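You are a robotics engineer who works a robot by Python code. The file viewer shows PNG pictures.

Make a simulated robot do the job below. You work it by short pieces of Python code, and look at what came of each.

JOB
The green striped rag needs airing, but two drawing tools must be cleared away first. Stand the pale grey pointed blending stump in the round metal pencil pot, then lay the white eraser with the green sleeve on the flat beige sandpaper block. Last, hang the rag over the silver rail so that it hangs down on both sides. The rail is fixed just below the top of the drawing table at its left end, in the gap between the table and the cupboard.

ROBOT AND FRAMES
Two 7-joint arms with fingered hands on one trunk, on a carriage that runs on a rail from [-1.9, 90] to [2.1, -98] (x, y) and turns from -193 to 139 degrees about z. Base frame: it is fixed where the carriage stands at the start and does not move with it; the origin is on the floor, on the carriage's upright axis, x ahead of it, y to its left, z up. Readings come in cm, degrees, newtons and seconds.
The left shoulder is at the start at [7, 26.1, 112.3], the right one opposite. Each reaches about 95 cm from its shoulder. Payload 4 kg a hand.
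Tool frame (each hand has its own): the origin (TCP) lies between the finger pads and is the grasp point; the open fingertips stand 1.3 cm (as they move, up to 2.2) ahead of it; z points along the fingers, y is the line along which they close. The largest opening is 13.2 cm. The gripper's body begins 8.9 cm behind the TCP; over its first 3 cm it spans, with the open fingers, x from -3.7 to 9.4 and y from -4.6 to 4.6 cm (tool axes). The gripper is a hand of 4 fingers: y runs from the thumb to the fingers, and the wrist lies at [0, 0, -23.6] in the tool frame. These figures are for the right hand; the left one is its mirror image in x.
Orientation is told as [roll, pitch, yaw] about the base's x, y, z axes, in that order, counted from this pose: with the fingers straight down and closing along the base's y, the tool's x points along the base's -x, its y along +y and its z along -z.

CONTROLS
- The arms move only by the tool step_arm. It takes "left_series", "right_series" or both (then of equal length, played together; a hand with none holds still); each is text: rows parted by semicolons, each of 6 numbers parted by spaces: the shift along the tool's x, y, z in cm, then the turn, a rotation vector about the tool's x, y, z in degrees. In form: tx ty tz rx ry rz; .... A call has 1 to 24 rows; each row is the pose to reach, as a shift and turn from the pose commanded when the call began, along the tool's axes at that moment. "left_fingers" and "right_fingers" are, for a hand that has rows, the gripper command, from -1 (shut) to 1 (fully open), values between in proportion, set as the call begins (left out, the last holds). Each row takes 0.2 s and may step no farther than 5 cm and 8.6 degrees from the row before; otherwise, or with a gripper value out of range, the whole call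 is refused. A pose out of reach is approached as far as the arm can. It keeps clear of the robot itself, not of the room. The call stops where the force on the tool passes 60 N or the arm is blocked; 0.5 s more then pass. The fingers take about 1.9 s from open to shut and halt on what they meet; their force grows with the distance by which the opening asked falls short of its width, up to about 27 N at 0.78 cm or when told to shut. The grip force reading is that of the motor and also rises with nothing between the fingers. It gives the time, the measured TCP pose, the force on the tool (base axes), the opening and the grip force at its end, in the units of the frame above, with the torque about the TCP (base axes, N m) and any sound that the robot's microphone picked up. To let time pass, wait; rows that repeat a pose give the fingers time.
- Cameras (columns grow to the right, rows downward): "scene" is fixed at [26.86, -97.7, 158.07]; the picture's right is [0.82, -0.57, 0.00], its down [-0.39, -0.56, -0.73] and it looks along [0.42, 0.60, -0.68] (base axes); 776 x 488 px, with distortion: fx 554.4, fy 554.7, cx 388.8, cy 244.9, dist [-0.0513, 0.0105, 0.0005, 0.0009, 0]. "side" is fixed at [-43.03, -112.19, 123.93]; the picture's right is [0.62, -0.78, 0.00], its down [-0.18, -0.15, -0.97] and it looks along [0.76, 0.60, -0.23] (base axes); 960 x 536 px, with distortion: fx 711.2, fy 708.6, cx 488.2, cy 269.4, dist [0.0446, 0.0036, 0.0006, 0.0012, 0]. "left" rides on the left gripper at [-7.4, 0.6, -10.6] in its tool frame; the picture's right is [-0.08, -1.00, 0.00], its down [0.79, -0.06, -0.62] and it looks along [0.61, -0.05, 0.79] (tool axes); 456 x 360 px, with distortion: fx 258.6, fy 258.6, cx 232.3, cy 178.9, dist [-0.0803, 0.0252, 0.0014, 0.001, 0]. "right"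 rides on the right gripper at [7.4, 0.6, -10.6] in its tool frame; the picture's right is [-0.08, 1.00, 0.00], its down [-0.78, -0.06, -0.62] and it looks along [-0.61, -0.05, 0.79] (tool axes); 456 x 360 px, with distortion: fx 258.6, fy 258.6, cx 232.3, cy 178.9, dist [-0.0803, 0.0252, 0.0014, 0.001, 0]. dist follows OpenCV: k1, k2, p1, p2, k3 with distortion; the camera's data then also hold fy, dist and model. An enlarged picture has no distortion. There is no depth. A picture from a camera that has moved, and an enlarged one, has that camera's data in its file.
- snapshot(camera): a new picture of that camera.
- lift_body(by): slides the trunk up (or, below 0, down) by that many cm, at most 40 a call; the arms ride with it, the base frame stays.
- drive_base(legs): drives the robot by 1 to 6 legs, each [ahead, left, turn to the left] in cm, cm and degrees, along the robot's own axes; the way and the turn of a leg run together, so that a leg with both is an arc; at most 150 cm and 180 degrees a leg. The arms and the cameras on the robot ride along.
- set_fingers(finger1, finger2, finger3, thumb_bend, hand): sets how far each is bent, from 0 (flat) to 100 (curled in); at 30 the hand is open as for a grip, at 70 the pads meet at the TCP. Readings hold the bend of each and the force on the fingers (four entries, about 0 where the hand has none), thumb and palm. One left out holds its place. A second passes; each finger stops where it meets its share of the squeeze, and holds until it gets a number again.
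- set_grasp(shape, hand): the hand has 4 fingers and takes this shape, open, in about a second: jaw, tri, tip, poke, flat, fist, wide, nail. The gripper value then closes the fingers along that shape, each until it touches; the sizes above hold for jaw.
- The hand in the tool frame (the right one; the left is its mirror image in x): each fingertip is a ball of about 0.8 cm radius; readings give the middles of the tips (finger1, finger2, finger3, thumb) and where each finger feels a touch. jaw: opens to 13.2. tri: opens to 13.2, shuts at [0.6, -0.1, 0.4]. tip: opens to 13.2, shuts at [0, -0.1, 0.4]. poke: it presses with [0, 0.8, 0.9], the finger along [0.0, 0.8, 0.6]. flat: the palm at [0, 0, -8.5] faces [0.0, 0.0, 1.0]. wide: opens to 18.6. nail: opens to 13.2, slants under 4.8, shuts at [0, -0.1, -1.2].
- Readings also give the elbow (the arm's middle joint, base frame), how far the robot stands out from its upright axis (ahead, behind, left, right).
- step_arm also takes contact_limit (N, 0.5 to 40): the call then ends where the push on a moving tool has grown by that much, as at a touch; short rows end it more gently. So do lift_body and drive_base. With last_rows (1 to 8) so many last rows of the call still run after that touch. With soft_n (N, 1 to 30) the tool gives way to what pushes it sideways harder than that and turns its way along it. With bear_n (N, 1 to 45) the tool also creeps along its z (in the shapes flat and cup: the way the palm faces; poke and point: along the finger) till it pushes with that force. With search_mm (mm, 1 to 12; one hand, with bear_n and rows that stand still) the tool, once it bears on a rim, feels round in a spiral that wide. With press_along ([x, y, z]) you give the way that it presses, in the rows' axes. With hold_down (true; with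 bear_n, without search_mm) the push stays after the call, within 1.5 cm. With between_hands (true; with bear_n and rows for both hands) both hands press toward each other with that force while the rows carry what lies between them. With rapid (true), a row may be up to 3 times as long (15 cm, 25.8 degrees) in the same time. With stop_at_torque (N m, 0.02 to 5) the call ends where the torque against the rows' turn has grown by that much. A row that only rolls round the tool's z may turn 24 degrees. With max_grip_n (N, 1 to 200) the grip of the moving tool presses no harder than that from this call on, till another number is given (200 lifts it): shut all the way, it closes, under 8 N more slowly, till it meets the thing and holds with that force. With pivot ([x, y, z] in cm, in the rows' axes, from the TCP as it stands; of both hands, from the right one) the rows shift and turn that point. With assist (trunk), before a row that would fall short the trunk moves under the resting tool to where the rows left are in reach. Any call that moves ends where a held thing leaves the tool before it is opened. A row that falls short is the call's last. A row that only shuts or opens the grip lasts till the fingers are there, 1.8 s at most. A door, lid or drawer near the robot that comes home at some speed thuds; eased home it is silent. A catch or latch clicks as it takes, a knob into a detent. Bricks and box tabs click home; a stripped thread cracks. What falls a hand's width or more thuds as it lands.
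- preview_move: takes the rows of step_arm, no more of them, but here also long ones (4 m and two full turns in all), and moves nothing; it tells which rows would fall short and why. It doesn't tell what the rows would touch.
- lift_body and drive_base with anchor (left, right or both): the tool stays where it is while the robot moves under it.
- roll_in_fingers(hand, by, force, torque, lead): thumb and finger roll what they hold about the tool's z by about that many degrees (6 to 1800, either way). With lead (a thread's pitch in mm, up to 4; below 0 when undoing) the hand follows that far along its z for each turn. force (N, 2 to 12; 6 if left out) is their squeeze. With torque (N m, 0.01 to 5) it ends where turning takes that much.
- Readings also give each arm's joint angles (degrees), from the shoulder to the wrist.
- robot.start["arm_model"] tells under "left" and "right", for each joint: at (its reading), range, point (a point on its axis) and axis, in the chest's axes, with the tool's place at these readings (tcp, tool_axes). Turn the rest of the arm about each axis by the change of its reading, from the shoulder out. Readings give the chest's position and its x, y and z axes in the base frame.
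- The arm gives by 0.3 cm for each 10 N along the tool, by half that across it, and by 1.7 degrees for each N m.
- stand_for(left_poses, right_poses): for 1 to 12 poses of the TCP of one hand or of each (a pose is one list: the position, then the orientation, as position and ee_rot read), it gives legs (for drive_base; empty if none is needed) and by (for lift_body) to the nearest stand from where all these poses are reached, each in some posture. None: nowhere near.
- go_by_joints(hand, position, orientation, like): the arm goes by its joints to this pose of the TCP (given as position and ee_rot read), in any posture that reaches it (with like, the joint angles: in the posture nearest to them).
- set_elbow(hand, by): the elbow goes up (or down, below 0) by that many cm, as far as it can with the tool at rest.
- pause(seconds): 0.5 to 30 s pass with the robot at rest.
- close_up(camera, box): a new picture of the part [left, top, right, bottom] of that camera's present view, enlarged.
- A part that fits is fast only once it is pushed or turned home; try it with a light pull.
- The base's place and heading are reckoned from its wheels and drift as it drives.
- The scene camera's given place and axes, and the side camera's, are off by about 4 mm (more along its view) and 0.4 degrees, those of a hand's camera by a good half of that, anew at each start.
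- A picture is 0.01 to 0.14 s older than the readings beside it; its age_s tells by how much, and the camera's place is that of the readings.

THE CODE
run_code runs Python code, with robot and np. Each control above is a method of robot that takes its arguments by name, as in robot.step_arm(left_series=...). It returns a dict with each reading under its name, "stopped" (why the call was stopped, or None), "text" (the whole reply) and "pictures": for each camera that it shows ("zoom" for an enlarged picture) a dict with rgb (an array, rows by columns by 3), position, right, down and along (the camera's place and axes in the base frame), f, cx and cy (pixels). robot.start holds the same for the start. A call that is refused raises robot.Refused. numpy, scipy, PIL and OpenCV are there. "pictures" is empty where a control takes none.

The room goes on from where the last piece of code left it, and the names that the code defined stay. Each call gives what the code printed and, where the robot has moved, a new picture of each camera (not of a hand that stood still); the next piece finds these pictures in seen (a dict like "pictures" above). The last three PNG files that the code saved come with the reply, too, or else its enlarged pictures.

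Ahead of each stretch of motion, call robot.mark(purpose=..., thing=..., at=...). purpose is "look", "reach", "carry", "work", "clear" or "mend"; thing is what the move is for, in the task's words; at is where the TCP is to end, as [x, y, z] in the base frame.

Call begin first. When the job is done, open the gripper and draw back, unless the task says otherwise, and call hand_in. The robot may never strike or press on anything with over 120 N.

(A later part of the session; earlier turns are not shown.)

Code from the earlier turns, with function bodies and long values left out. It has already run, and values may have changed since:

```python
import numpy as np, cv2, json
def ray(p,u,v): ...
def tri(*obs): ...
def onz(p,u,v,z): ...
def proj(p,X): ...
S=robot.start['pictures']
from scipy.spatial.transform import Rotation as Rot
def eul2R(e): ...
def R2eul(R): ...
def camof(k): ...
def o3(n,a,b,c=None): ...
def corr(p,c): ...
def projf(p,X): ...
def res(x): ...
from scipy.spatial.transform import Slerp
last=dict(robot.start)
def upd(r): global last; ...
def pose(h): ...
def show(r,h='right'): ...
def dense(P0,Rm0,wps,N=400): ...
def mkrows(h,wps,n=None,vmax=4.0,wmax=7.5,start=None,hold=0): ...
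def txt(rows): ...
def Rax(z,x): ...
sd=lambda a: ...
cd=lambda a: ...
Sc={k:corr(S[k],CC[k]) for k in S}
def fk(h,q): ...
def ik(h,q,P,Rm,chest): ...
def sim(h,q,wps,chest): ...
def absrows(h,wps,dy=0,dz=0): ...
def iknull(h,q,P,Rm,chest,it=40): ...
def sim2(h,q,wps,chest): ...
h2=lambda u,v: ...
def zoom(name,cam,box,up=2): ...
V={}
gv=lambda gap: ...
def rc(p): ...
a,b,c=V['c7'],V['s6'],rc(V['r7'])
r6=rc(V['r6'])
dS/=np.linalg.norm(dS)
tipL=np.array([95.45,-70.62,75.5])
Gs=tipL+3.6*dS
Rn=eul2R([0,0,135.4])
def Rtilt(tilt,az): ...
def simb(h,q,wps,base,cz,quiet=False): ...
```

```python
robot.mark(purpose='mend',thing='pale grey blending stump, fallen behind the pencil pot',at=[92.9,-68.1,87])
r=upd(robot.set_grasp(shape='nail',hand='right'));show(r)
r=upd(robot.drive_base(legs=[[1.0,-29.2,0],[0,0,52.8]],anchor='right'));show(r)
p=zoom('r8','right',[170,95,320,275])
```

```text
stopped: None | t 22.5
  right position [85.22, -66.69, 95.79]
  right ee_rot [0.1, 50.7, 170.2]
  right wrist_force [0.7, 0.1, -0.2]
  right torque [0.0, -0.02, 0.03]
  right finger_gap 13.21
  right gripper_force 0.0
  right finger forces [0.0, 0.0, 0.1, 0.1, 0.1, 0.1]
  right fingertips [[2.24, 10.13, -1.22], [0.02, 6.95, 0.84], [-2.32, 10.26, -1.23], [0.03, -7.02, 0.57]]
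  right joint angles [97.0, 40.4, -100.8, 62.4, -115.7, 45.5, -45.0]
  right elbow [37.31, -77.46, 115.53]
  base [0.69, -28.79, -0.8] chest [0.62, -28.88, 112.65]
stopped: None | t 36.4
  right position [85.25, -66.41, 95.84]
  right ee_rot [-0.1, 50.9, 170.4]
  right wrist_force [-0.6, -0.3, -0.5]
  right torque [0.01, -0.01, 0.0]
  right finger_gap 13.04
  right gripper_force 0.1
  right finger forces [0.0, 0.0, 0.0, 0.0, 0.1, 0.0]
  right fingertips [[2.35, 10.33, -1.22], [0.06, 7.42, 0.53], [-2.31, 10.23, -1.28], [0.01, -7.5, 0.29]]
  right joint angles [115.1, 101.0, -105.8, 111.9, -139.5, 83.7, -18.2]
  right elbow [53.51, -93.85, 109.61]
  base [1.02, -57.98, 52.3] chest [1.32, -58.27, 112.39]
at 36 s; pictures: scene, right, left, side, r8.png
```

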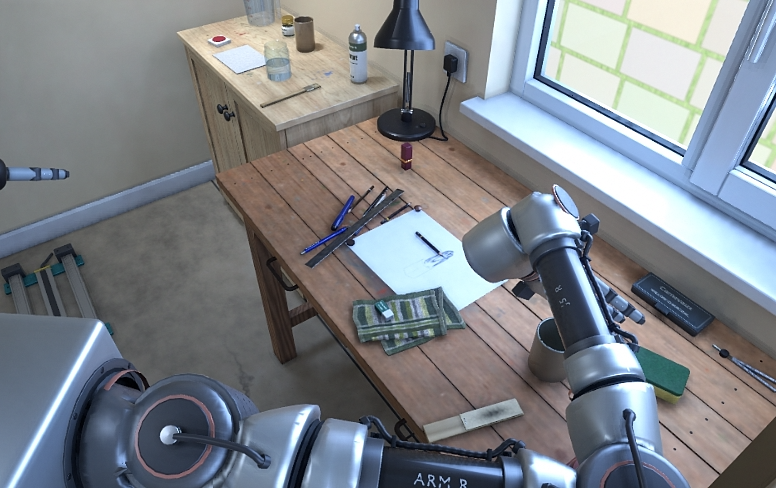

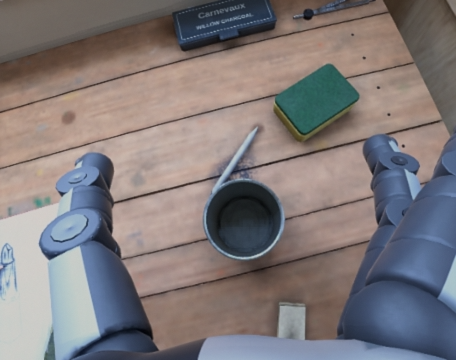

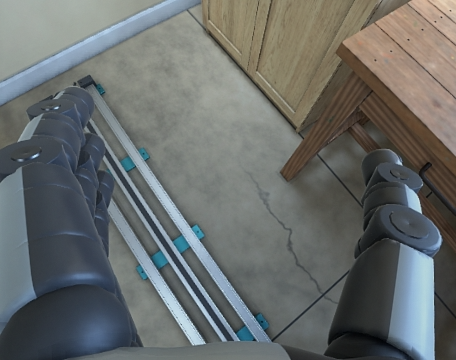

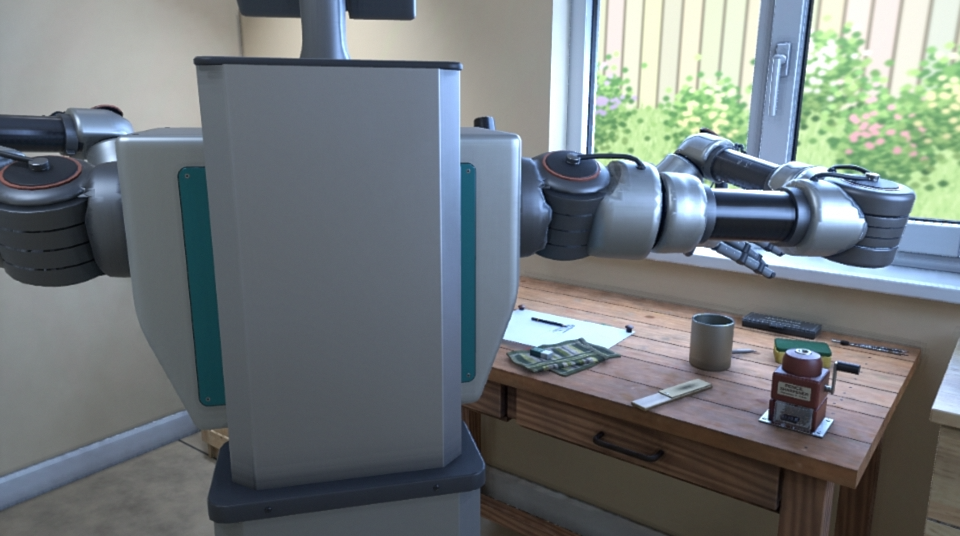

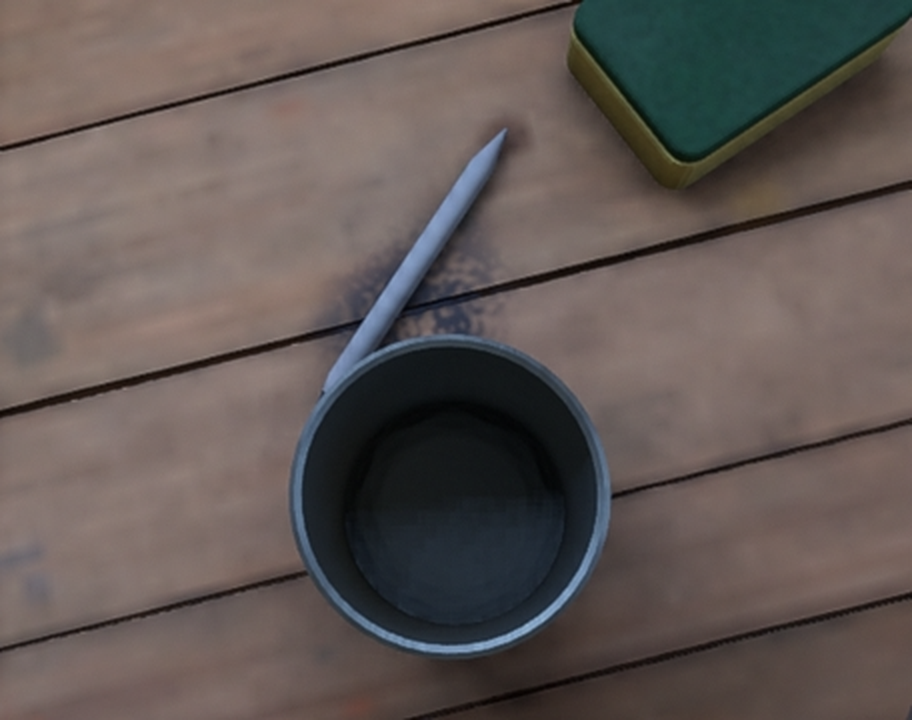

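```python
c=rc(V['r8'])
tL=onz(c,506,129,75.5);tM=onz(c,345,366,75.5);print(tL,tM,'pot',onz(c,450,496,83.9))
dS=(tM-tL)/np.linalg.norm(tM-tL);yawS=np.degrees(np.arctan2(dS[1],dS[0]));print(dS,yawS)
Gs=tL+3.7*dS;Rn=eul2R([0,0,yawS]);print(Gs)
rows=mkrows('right',[([Gs[0]-0.5,Gs[1],88],Rn),([Gs[0],Gs[1],80],Rn)],vmax=3.5)
pv=robot.preview_move(right_series=txt(rows))['text'];print(len(rows),pv)
print(robot.preview_move(right_series=txt(rows+absrows('right',[([Gs[0],Gs[1],75.3],Rn),([Gs[0]-2,Gs[1],90],Rn),([85,-65,95],Rtilt(62,20)),([85,-65,85],Rtilt(62,20))])))['text'])
```

```text
[ 95.57 -70.7   75.5 ] [ 88.66 -63.59  75.5 ] pot [ 83.18 -66.03  83.9 ]
[-0.69694876  0.71712093  0.        ] 134.18271193398184
[ 92.99128961 -68.04665255  75.5       ]
13 every row is in reach
right fingertips at the last pose, as now bent (base frame): [[87.2, -77.0, 81.2], [87.7, -73.3, 79.5], [84.1, -73.6, 81.3], [98.4, -62.9, 79.7]]
every row is in reach
right fingertips at the last pose, as now bent (base frame): [[88.5, -74.8, 87.6], [87.9, -71.9, 84.7], [86.4, -75.4, 83.6], [82.7, -58.0, 84.8]]
at 36 s; pictures: scene, side
```

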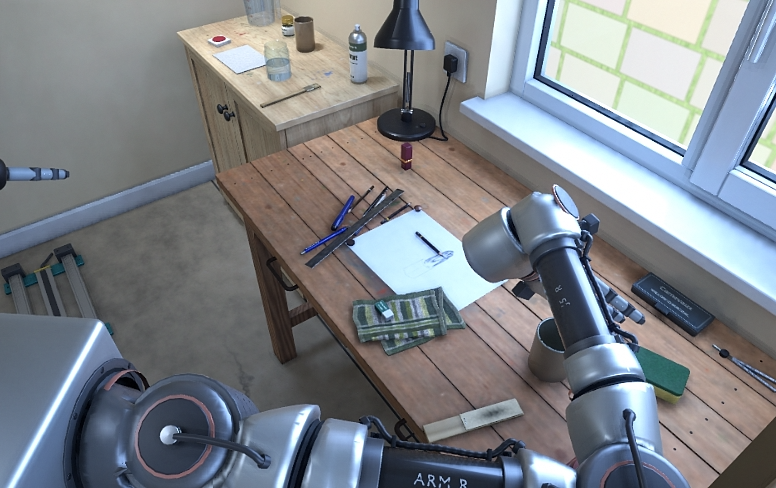

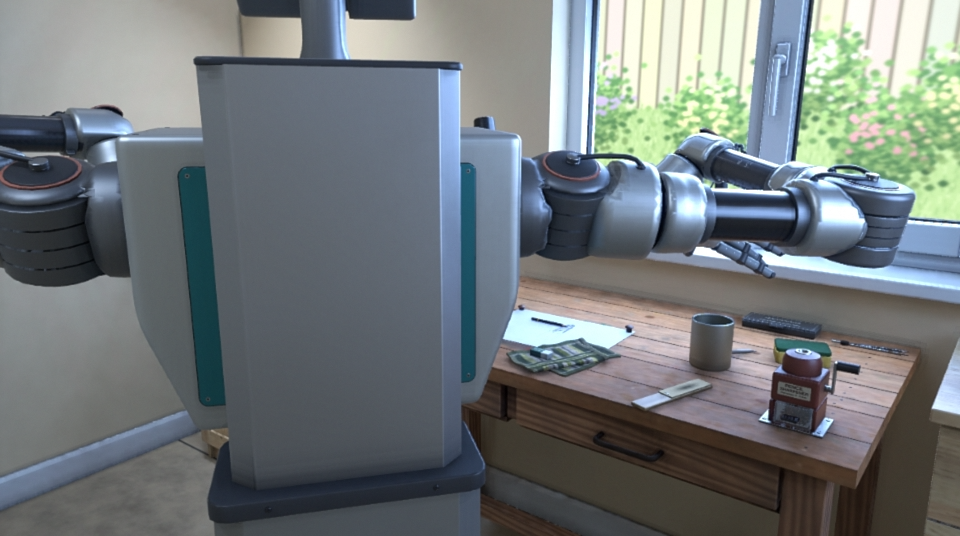

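```python
robot.mark(purpose='mend',thing='pale grey blending stump, fallen behind the pencil pot',at=[Gs[0],Gs[1],75.5])
rows=mkrows('right',[([Gs[0]-0.2,Gs[1],88],Rn),([Gs[0],Gs[1],80],Rn)],vmax=3.0,n=15)
r=upd(robot.step_arm(right_series=txt(rows),right_fingers=gv(2.0)));show(r)
p=zoom('r9','right',[130,50,340,230])
p=zoom('s9','side',[680,280,800,375])
P,Rm=pose('right')
for t in last['right_fingertips']: print((P+Rm@t).round(2),proj(rc(V['r9']),P+Rm@t),proj(V['s9'],P+Rm@t))
```

```text
stopped: None | t 39.9
  right position [93.16, -68.07, 79.97]
  right ee_rot [0.1, 0.1, 134.0]
  right wrist_force [-0.3, -1.2, -0.3]
  right torque [0.02, -0.01, 0.02]
  right finger_gap 2.01
  right gripper_force 0.0
  right finger forces [0.0, 0.1, 0.0, 0.0, 0.0, 0.0]
  right fingertips [[2.28, 10.23, -1.26], [-0.04, 1.85, -1.13], [-2.27, 10.25, -1.17], [0.01, -2.01, -1.24]]
  right joint angles [85.1, 72.1, -106.8, 33.9, -72.9, 76.9, -31.7]
  right elbow [62.12, -78.53, 110.36]
  base [1.02, -57.98, 52.3] chest [1.32, -58.27, 112.39]
[ 87.39 -76.81  81.25] [1457.2  268.1] [701.6 338. ]
[ 91.8  -69.32  81.1 ] [607.3 497.4] [517.2 264.3]
[ 84.21 -73.55  81.15] [1261.5  598.2] [567.2 345.3]
[ 94.61 -66.68  81.21] [284.2 519.3] [470.  227.6]
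at 40 s; pictures: scene, right, side, r9.png, s9.png
```

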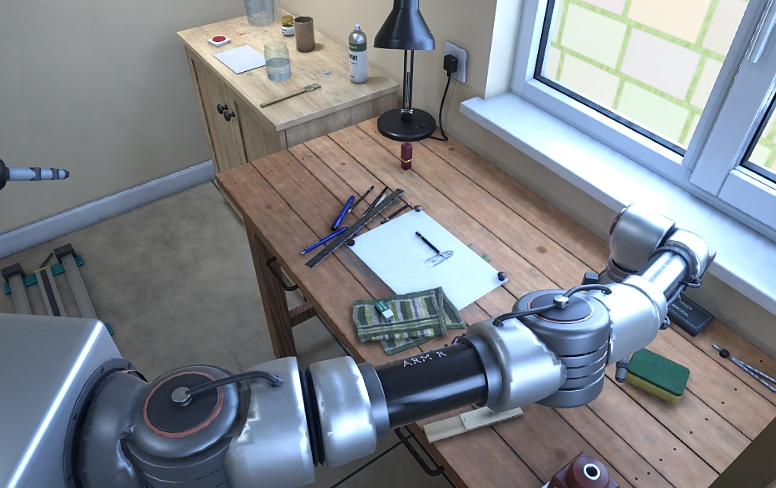

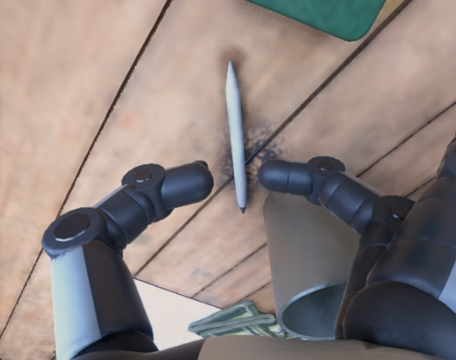

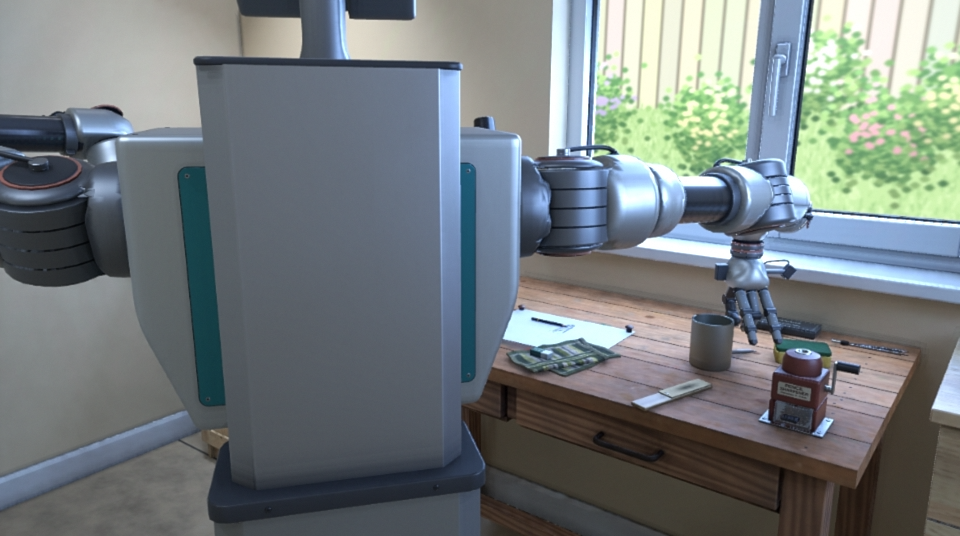

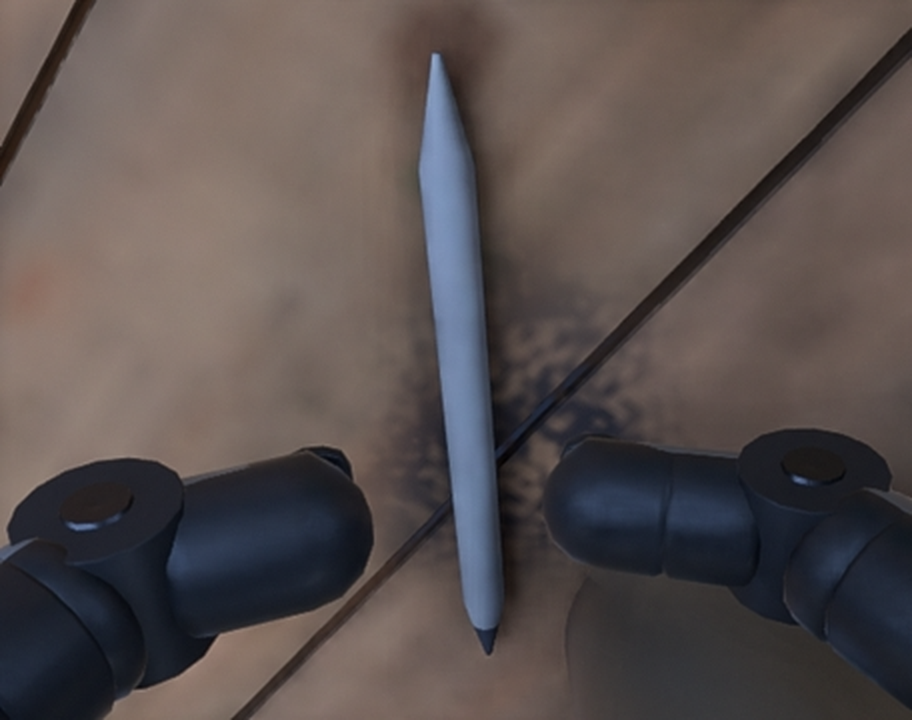

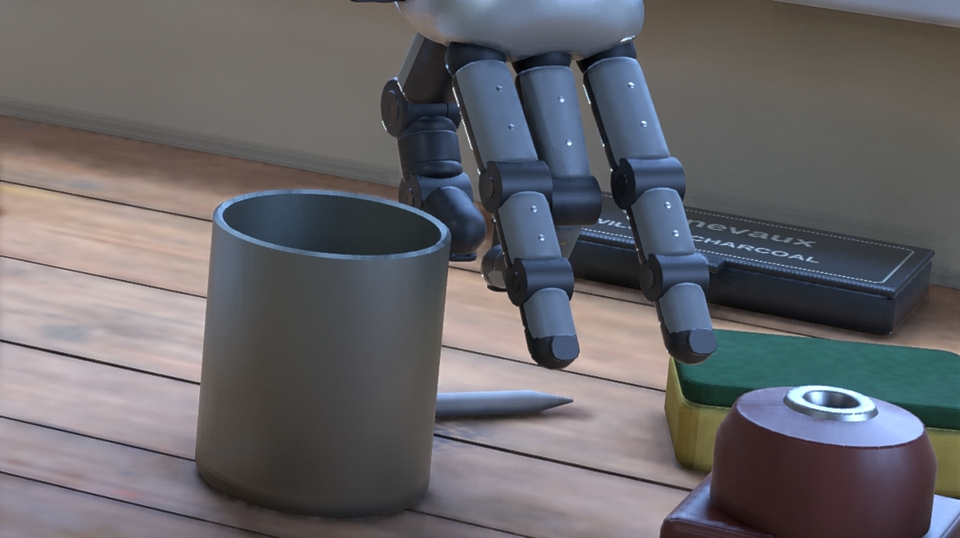

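```python
c=rc(V['r9']);P,Rm=pose('right')
print(tri((c,436,54),(rc(V['r8']),506,129)))
for z in(75.4,75.6):
    A_=onz(c,436,54,z);B_=onz(c,489,654,z);print(A_,B_,np.linalg.norm(A_-B_),(Rm.T@(A_-P)).round(2),(Rm.T@(B_-P)).round(2))
A_=onz(c,436,54,75.5);B_=onz(c,489,654,75.5);dS=(B_-A_)/np.linalg.norm(B_-A_);yawS=np.degrees(np.arctan2(dS[1],dS[0]))
Rn=eul2R([0,0,yawS]);Gs=A_+3.8*dS+0.08*Rn[:,1];print(Gs,yawS)
r=upd(robot.step_arm(right_series=txt(mkrows('right',[([Gs[0],Gs[1],77.5],Rn),([Gs[0],Gs[1],74.5],Rn)],n=10)),contact_limit=2.5));show(r)
p=zoom('r10','right',[150,90,320,225])
p=zoom('s10','side',[700,305,800,375])
```

```text
(array([ 95.66, -70.75,  75.27]), [0.01, 0.01])
[ 95.67 -70.78  75.4 ] [ 87.18 -62.2   75.4 ] 12.070480520675218 [3.69 0.07 4.58] [-8.38  0.22  4.56]
[ 95.7  -70.82  75.6 ] [ 87.32 -62.35  75.6 ] 11.914919219197419 [3.73 0.08 4.38] [-8.18  0.22  4.36]
[ 92.96041454 -68.15504949  75.5       ] 134.6961360158826
stopped: None | t 42.5
  right position [92.75, -68.17, 74.71]
  right ee_rot [-0.3, 0.1, 134.6]
  right wrist_force [0.0, -0.1, 1.6]
  right torque [0.02, -0.01, 0.04]
  right finger_gap 2.06
  right gripper_force 0.1
  right finger forces [0.0, 0.8, 0.1, 0.0, 0.4, 0.1]
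  right fingertips [[2.28, 10.23, -1.26], [-0.04, 1.85, -1.13], [-2.27, 10.25, -1.17], [0.01, -2.01, -1.24]]
  right joint angles [75.8, 69.8, -105.6, 30.9, -66.9, 71.1, -34.3]
  right elbow [62.16, -77.22, 107.85]
  base [1.02, -57.98, 52.3] chest [1.31, -58.26, 112.4]
at 43 s; pictures: scene, right, side, r10.png, s10.png
```

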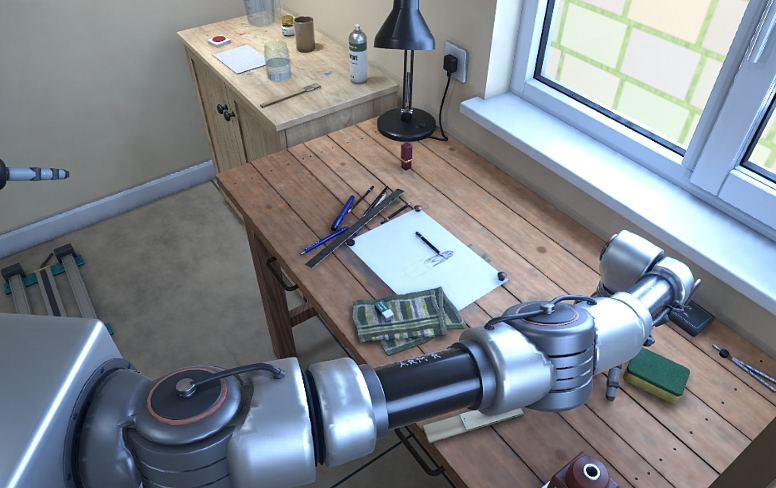

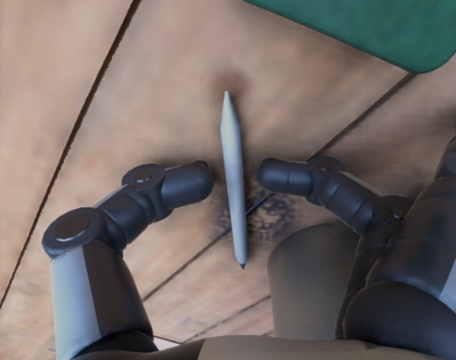

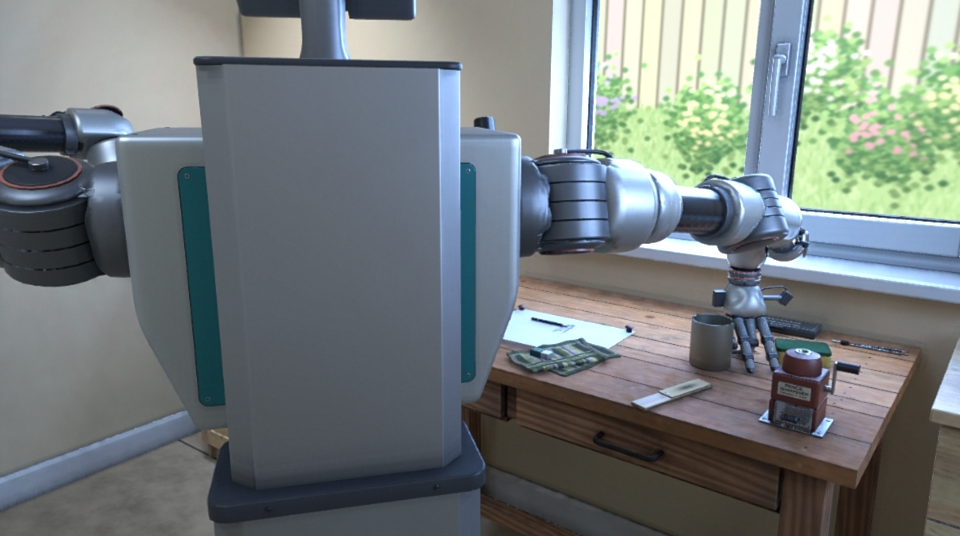

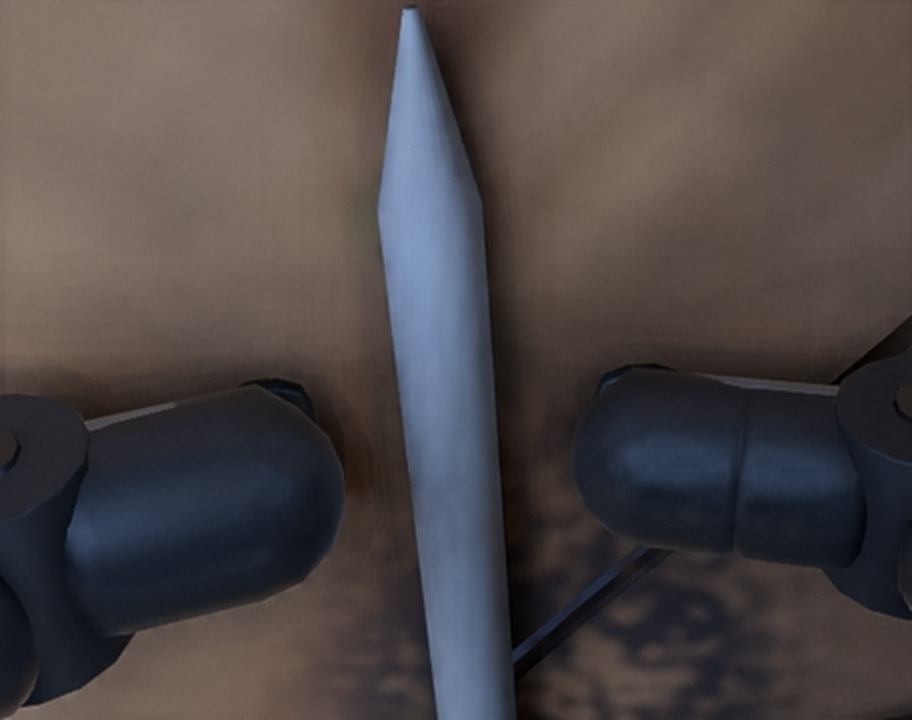

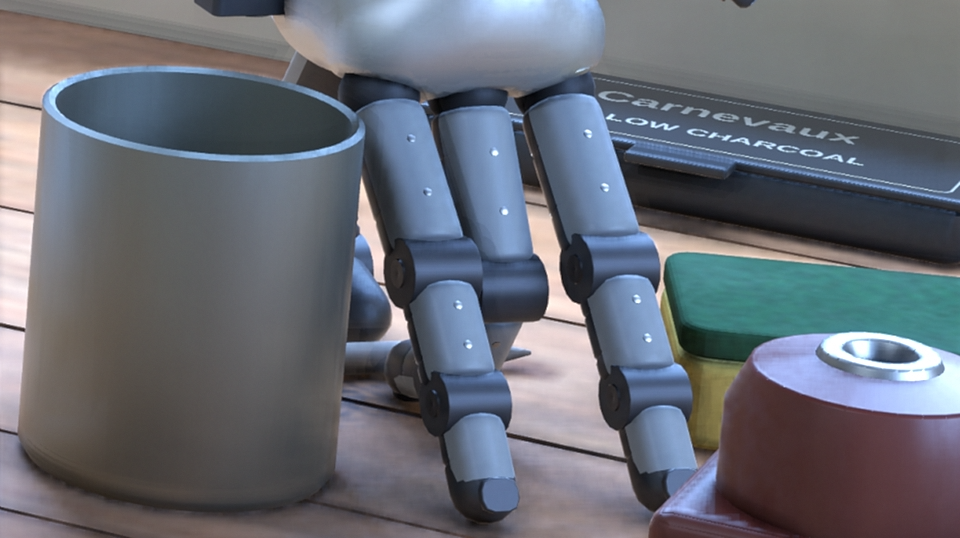

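```python
r=upd(robot.step_arm(right_series='0 0 0 0 0 0',right_fingers=-1,max_grip_n=5,bear_n=3));show(r)
r=upd(robot.step_arm(right_series='; '.join('0 0 %.1f 0 0 0'%(-0.8*i) for i in range(1,6))));show(r)
p=zoom('r11','right',[150,90,320,225])
p=zoom('s11','side',[700,290,800,365])
```

```text
stopped: None | t 43.6
  right position [92.71, -68.19, 74.76]
  right ee_rot [-0.3, 0.1, 134.6]
  right wrist_force [-0.2, 0.1, 3.3]
  right torque [0.0, 0.02, 0.02]
  right finger_gap 0.5
  right gripper_force 4.8
  right finger forces [0.0, 2.9, 0.1, 0.0, 2.3, 0.0]
  right fingertips [[2.28, 10.23, -1.26], [0.1, 1.0, -1.1], [-2.27, 10.25, -1.17], [-0.01, -1.32, -1.22]]
  right joint angles [75.9, 69.9, -105.6, 31.1, -67.0, 71.0, -34.2]
  right elbow [62.16, -77.54, 107.43]
  base [1.02, -57.98, 52.3] chest [1.27, -58.16, 112.3]
stopped: None | t 45.1
  right position [92.7, -68.17, 78.6]
  right ee_rot [-0.3, 0.1, 134.6]
  right wrist_force [-0.6, -0.1, -0.2]
  right torque [0.01, 0.0, -0.03]
  right finger_gap 0.37
  right gripper_force 5.1
  right finger forces [0.1, 2.9, 0.0, 0.0, 2.8, 0.0]
  right fingertips [[2.25, 8.37, 0.05], [0.0, 0.78, -1.04], [-2.35, 8.21, 0.12], [0.0, -1.04, -1.31]]
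  right joint angles [82.2, 72.5, -105.3, 35.0, -72.3, 74.9, -31.8]
  right elbow [61.93, -78.79, 109.81]
  base [1.02, -57.98, 52.3] chest [1.26, -58.14, 112.28]
at 45 s; pictures: scene, right, side, r11.png, s11.png
```

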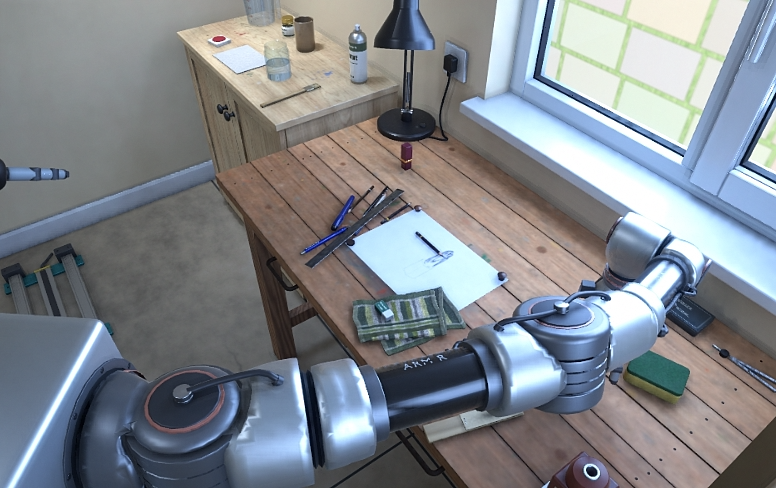

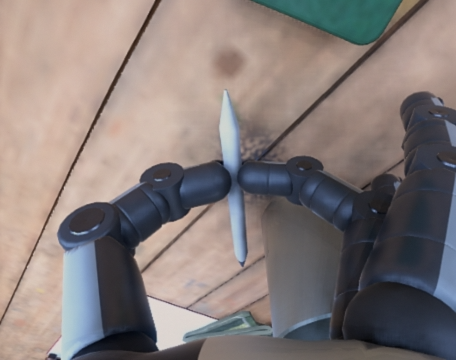

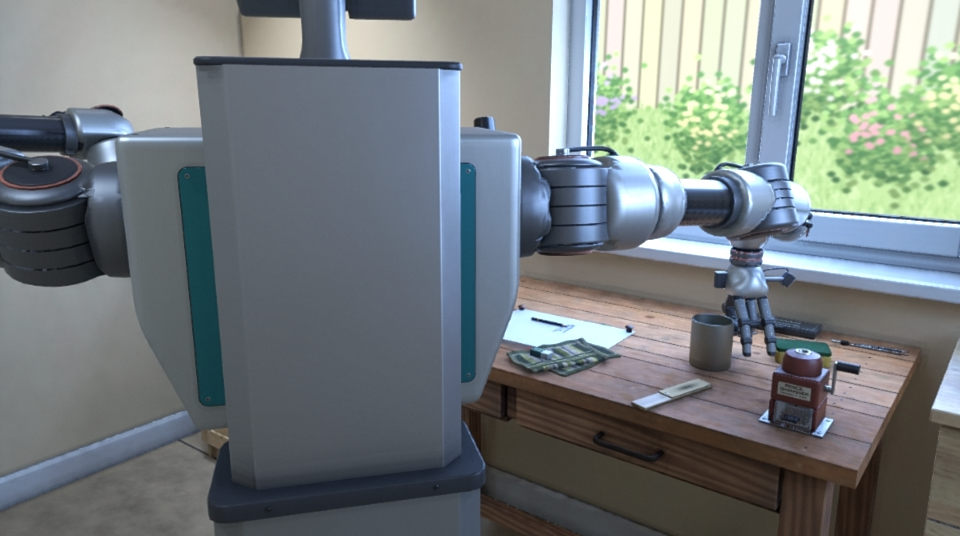

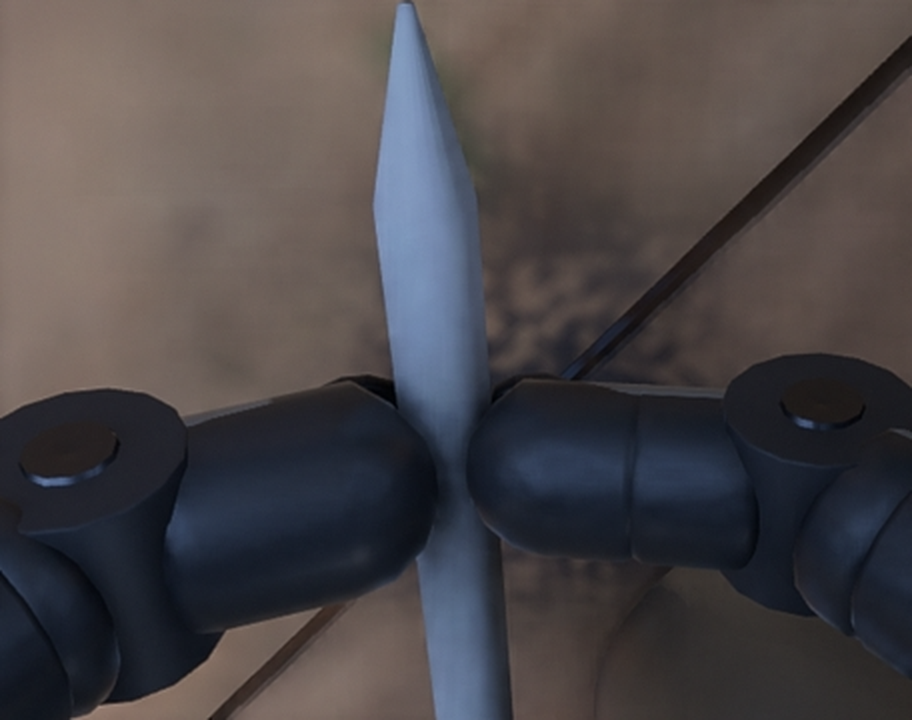

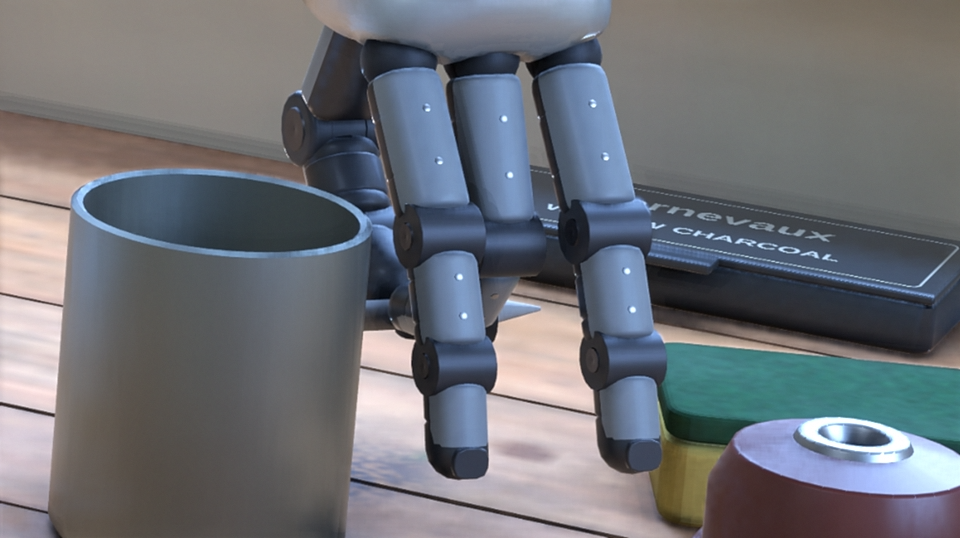

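```python
P,Rm=pose('right');c=rc(seen['right'])
tl=tri((rc(V['r11']),405,1),(V['s11'],541,309));print(tl,Rm.T@(tl[0]-P))
dk=onz(c,243,266,P[2]+0.75);dk_t=Rm.T@(dk-P);print(dk_t)
dk_t=np.array([-8.3,0.05,-0.75])
potc=np.array([83.2,-66.05,83.85]);az=10
Rp=Rtilt(72,az)
Pa=np.array([potc[0]-0.4*cd(az),potc[1]-0.4*sd(az),85.6])-Rp@dk_t
sl=Slerp([0,1],Rot.from_matrix([Rm,Rp]))
wps=[([P[0],P[1],86.5],Rm)]
for t,tp in[(0.33,[85.3,-63.6,87.3]),(0.66,[83.7,-65.0,87.0])]:
    Rt=sl(t).as_matrix();wps.append((np.array(tp)-Rt@dk_t,Rt))
wps.append((Pa,Rp))
rows=mkrows('right',wps,n=22)
for rw in rows[1::2]:
    Rt=Rm@Rot.from_rotvec(rw[3:],degrees=True).as_matrix();Pt=P+Rm@rw[:3]
    print(Pt.round(1),'tip',(Pt+Rt@dk_t).round(1),'f3',(Pt+Rt@[-2.3,7.8,0.3]).round(1))
print(robot.preview_move(right_series=txt(rows+absrows('right',[(Pa-[0,0,8.5],Rp)])))['text'])
```

```text
(array([ 95.54, -70.65,  79.05]), [0.1, 0.1]) [ 3.76071894 -0.28313237 -0.44196057]
[-7.69309707 -0.1341297  -0.7627363 ]
[ 92.7 -68.2  81.8] tip [ 86.8 -62.3  82.6] f3 [ 85.5 -72.   81.5]
[ 92.7 -68.2  86.8] tip [ 86.7 -62.4  87.4] f3 [ 85.6 -72.1  86.3]
[ 92.6 -68.   88.3] tip [ 86.1 -62.8  87.7] f3 [ 86.  -72.7  87. ]
[ 92.4 -67.8  89.2] tip [ 85.6 -63.2  87.5] f3 [ 86.5 -73.1  87.3]
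[ 92.1 -67.5  90.2] tip [ 85.2 -63.7  87.3] f3 [ 87.  -73.4  87.7]
[ 91.3 -67.2  91.3] tip [ 84.6 -64.2  87.3] f3 [ 87.2 -73.7  88.5]
[ 90.3 -66.8  92.3] tip [ 84.  -64.7  87.2] f3 [ 87.3 -73.8  89.3]
[ 89.2 -66.5  92.8] tip [ 83.6 -65.2  86.8] f3 [ 87.3 -73.8  89.7]
[ 88.1 -66.1  93. ] tip [ 83.2 -65.6  86.3] f3 [ 87.3 -73.7  90.2]
[ 86.8 -65.7  93.2] tip [ 83.  -66.   85.9] f3 [ 87.1 -73.5  90.7]
[ 86.  -65.5  93.3] tip [ 82.8 -66.1  85.6] f3 [ 87.  -73.3  91. ]
every row is in reach
right fingertips at the last pose, as now bent (base frame): [[88.4, -73.6, 86.9], [85.2, -66.5, 85.1], [87.0, -73.7, 82.5], [84.7, -64.6, 85.1]]
at 45 s; pictures: scene, side
```

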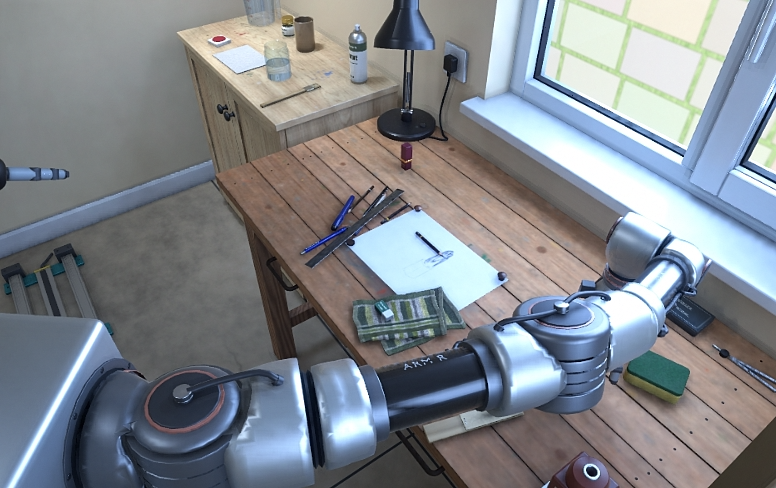

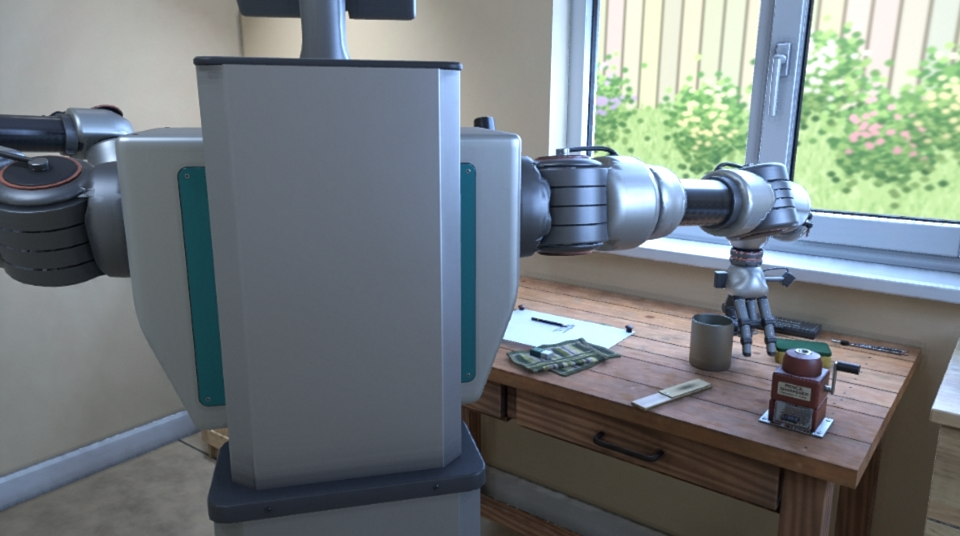

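```python
robot.mark(purpose='carry',thing='pale grey blending stump to the pencil pot',at=list(Pa-[0,0,8.3]))
r=upd(robot.step_arm(right_series=txt(rows)));show(r);print(r['text'][-120:])
p=zoom('r12','right',[130,70,340,260])
p=zoom('s12','side',[640,240,800,380])
```

```text
stopped: None | t 50.1
  right position [86.25, -65.5, 93.19]
  right ee_rot [0.1, 71.7, -169.9]
  right wrist_force [-0.7, -0.5, 0.5]
  right torque [0.02, -0.03, 0.01]
  right finger_gap 0.15
  right gripper_force 4.3
  right finger forces [0.0, 3.4, 0.1, 0.0, 3.4, 0.0]
  right fingertips [[2.31, 8.16, 0.08], [0.0, 0.78, -1.04], [-2.35, 8.21, 0.12], [-0.02, -1.08, -1.11]]
  right joint angles [129.9, 119.0, -124.4, 119.7, -163.6, 54.7, -27.8]
  right elbow [46.2, -97.8, 101.17]
  base [1.02, -57.98, 52.3] chest [1.3, -58.11, 112.32]
osition: [1.3, -58.11, 112.32]
chest axes: [[0.6117, 0.7911, -0.0005], [-0.7911, 0.6117, 0.0001], [0.0004, 0.0003, 1.0]]
at 50 s; pictures: scene, right, side, r12.png, s12.png
```

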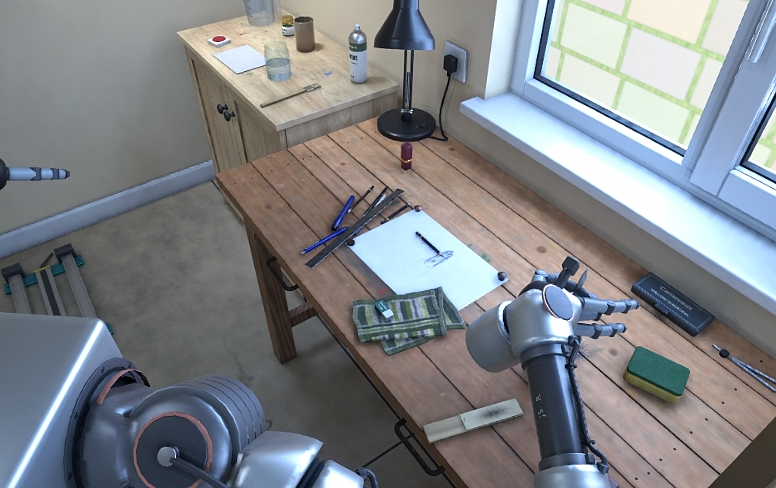

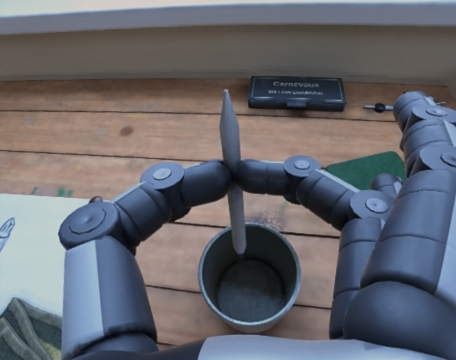

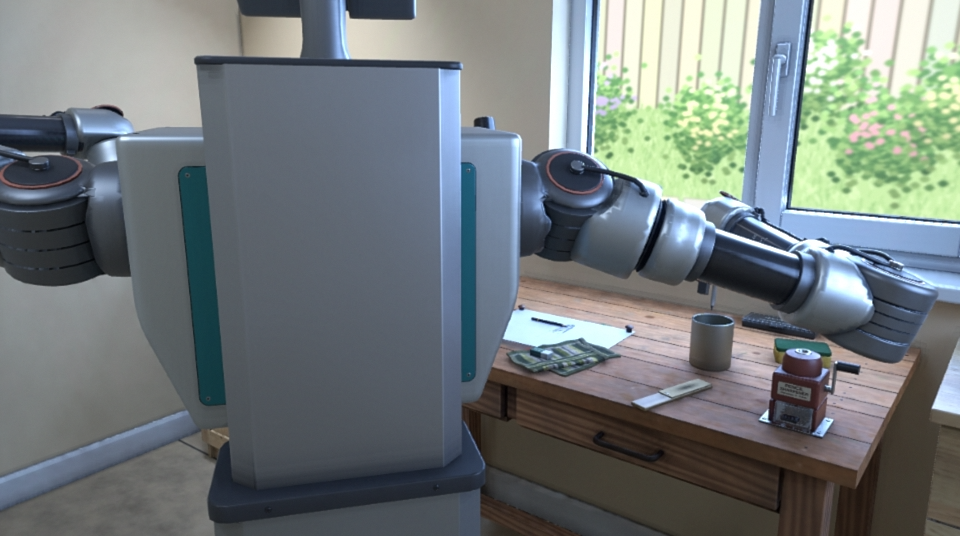

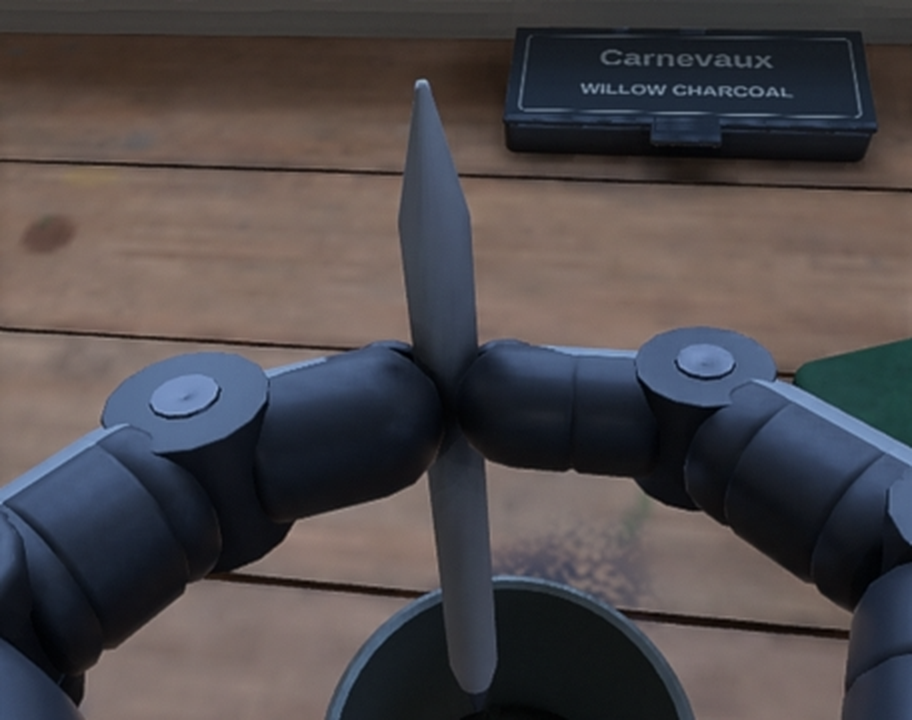

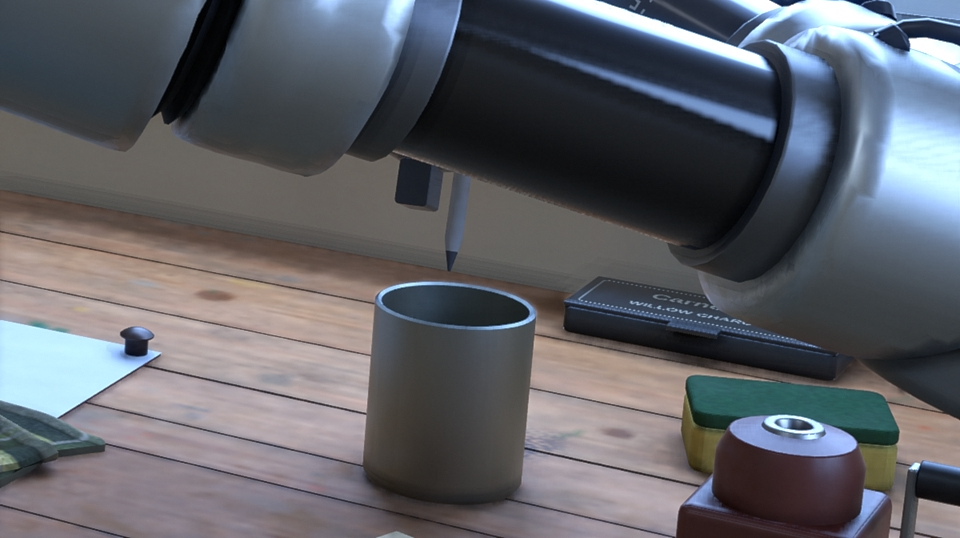

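```python
print(tri((rc(V['r12']),481,710),(V['s12'],450,271)))
P,Rm=pose('right')
Pd=np.array([85.6,-65.75,85.1])
rows=mkrows('right',[(Pd,Rm)],n=6)
pv=robot.preview_move(right_series=txt(rows))['text'];print(pv)
if 'every row' in pv:
    r=upd(robot.step_arm(right_series=txt(rows)));show(r);print(r['text'][-120:])
    p=zoom('r13','right',[110,70,360,320])
    p=zoom('s13','side',[640,260,800,390])
```

```text
(array([ 83.75, -65.44,  85.52]), [0.12, 0.12])
every row is in reach
right fingertips at the last pose, as now bent (base frame): [[87.8, -73.7, 87.3], [84.6, -66.7, 85.5], [86.4, -73.9, 82.9], [84.2, -64.9, 85.5]]
stopped: None | t 51.7
  right position [85.5, -65.93, 84.99]
  right ee_rot [0.0, 71.7, -169.3]
  right wrist_force [0.3, 0.1, 0.5]
  right torque [0.04, -0.04, 0.0]
  right finger_gap 0.16
  right gripper_force 4.7
  right finger forces [0.0, 3.7, 0.0, 0.1, 3.5, 0.0]
  right fingertips [[2.31, 8.16, 0.08], [0.01, 0.76, -1.13], [-2.35, 8.21, 0.12], [-0.02, -1.08, -1.11]]
  right joint angles [156.2, 146.4, -133.6, 114.5, -164.0, 46.5, -62.7]
  right elbow [37.65, -90.2, 84.62]
  base [1.02, -57.98, 52.3] chest [1.26, -58.15, 112.33]
 position: [1.26, -58.15, 112.33]
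chest axes: [[0.6117, 0.7911, 0.0001], [-0.7911, 0.6117, 0.0001], [0.0, -0.0001, 1.0]]
at 52 s; pictures: scene, right, side, r13.png, s13.png
```

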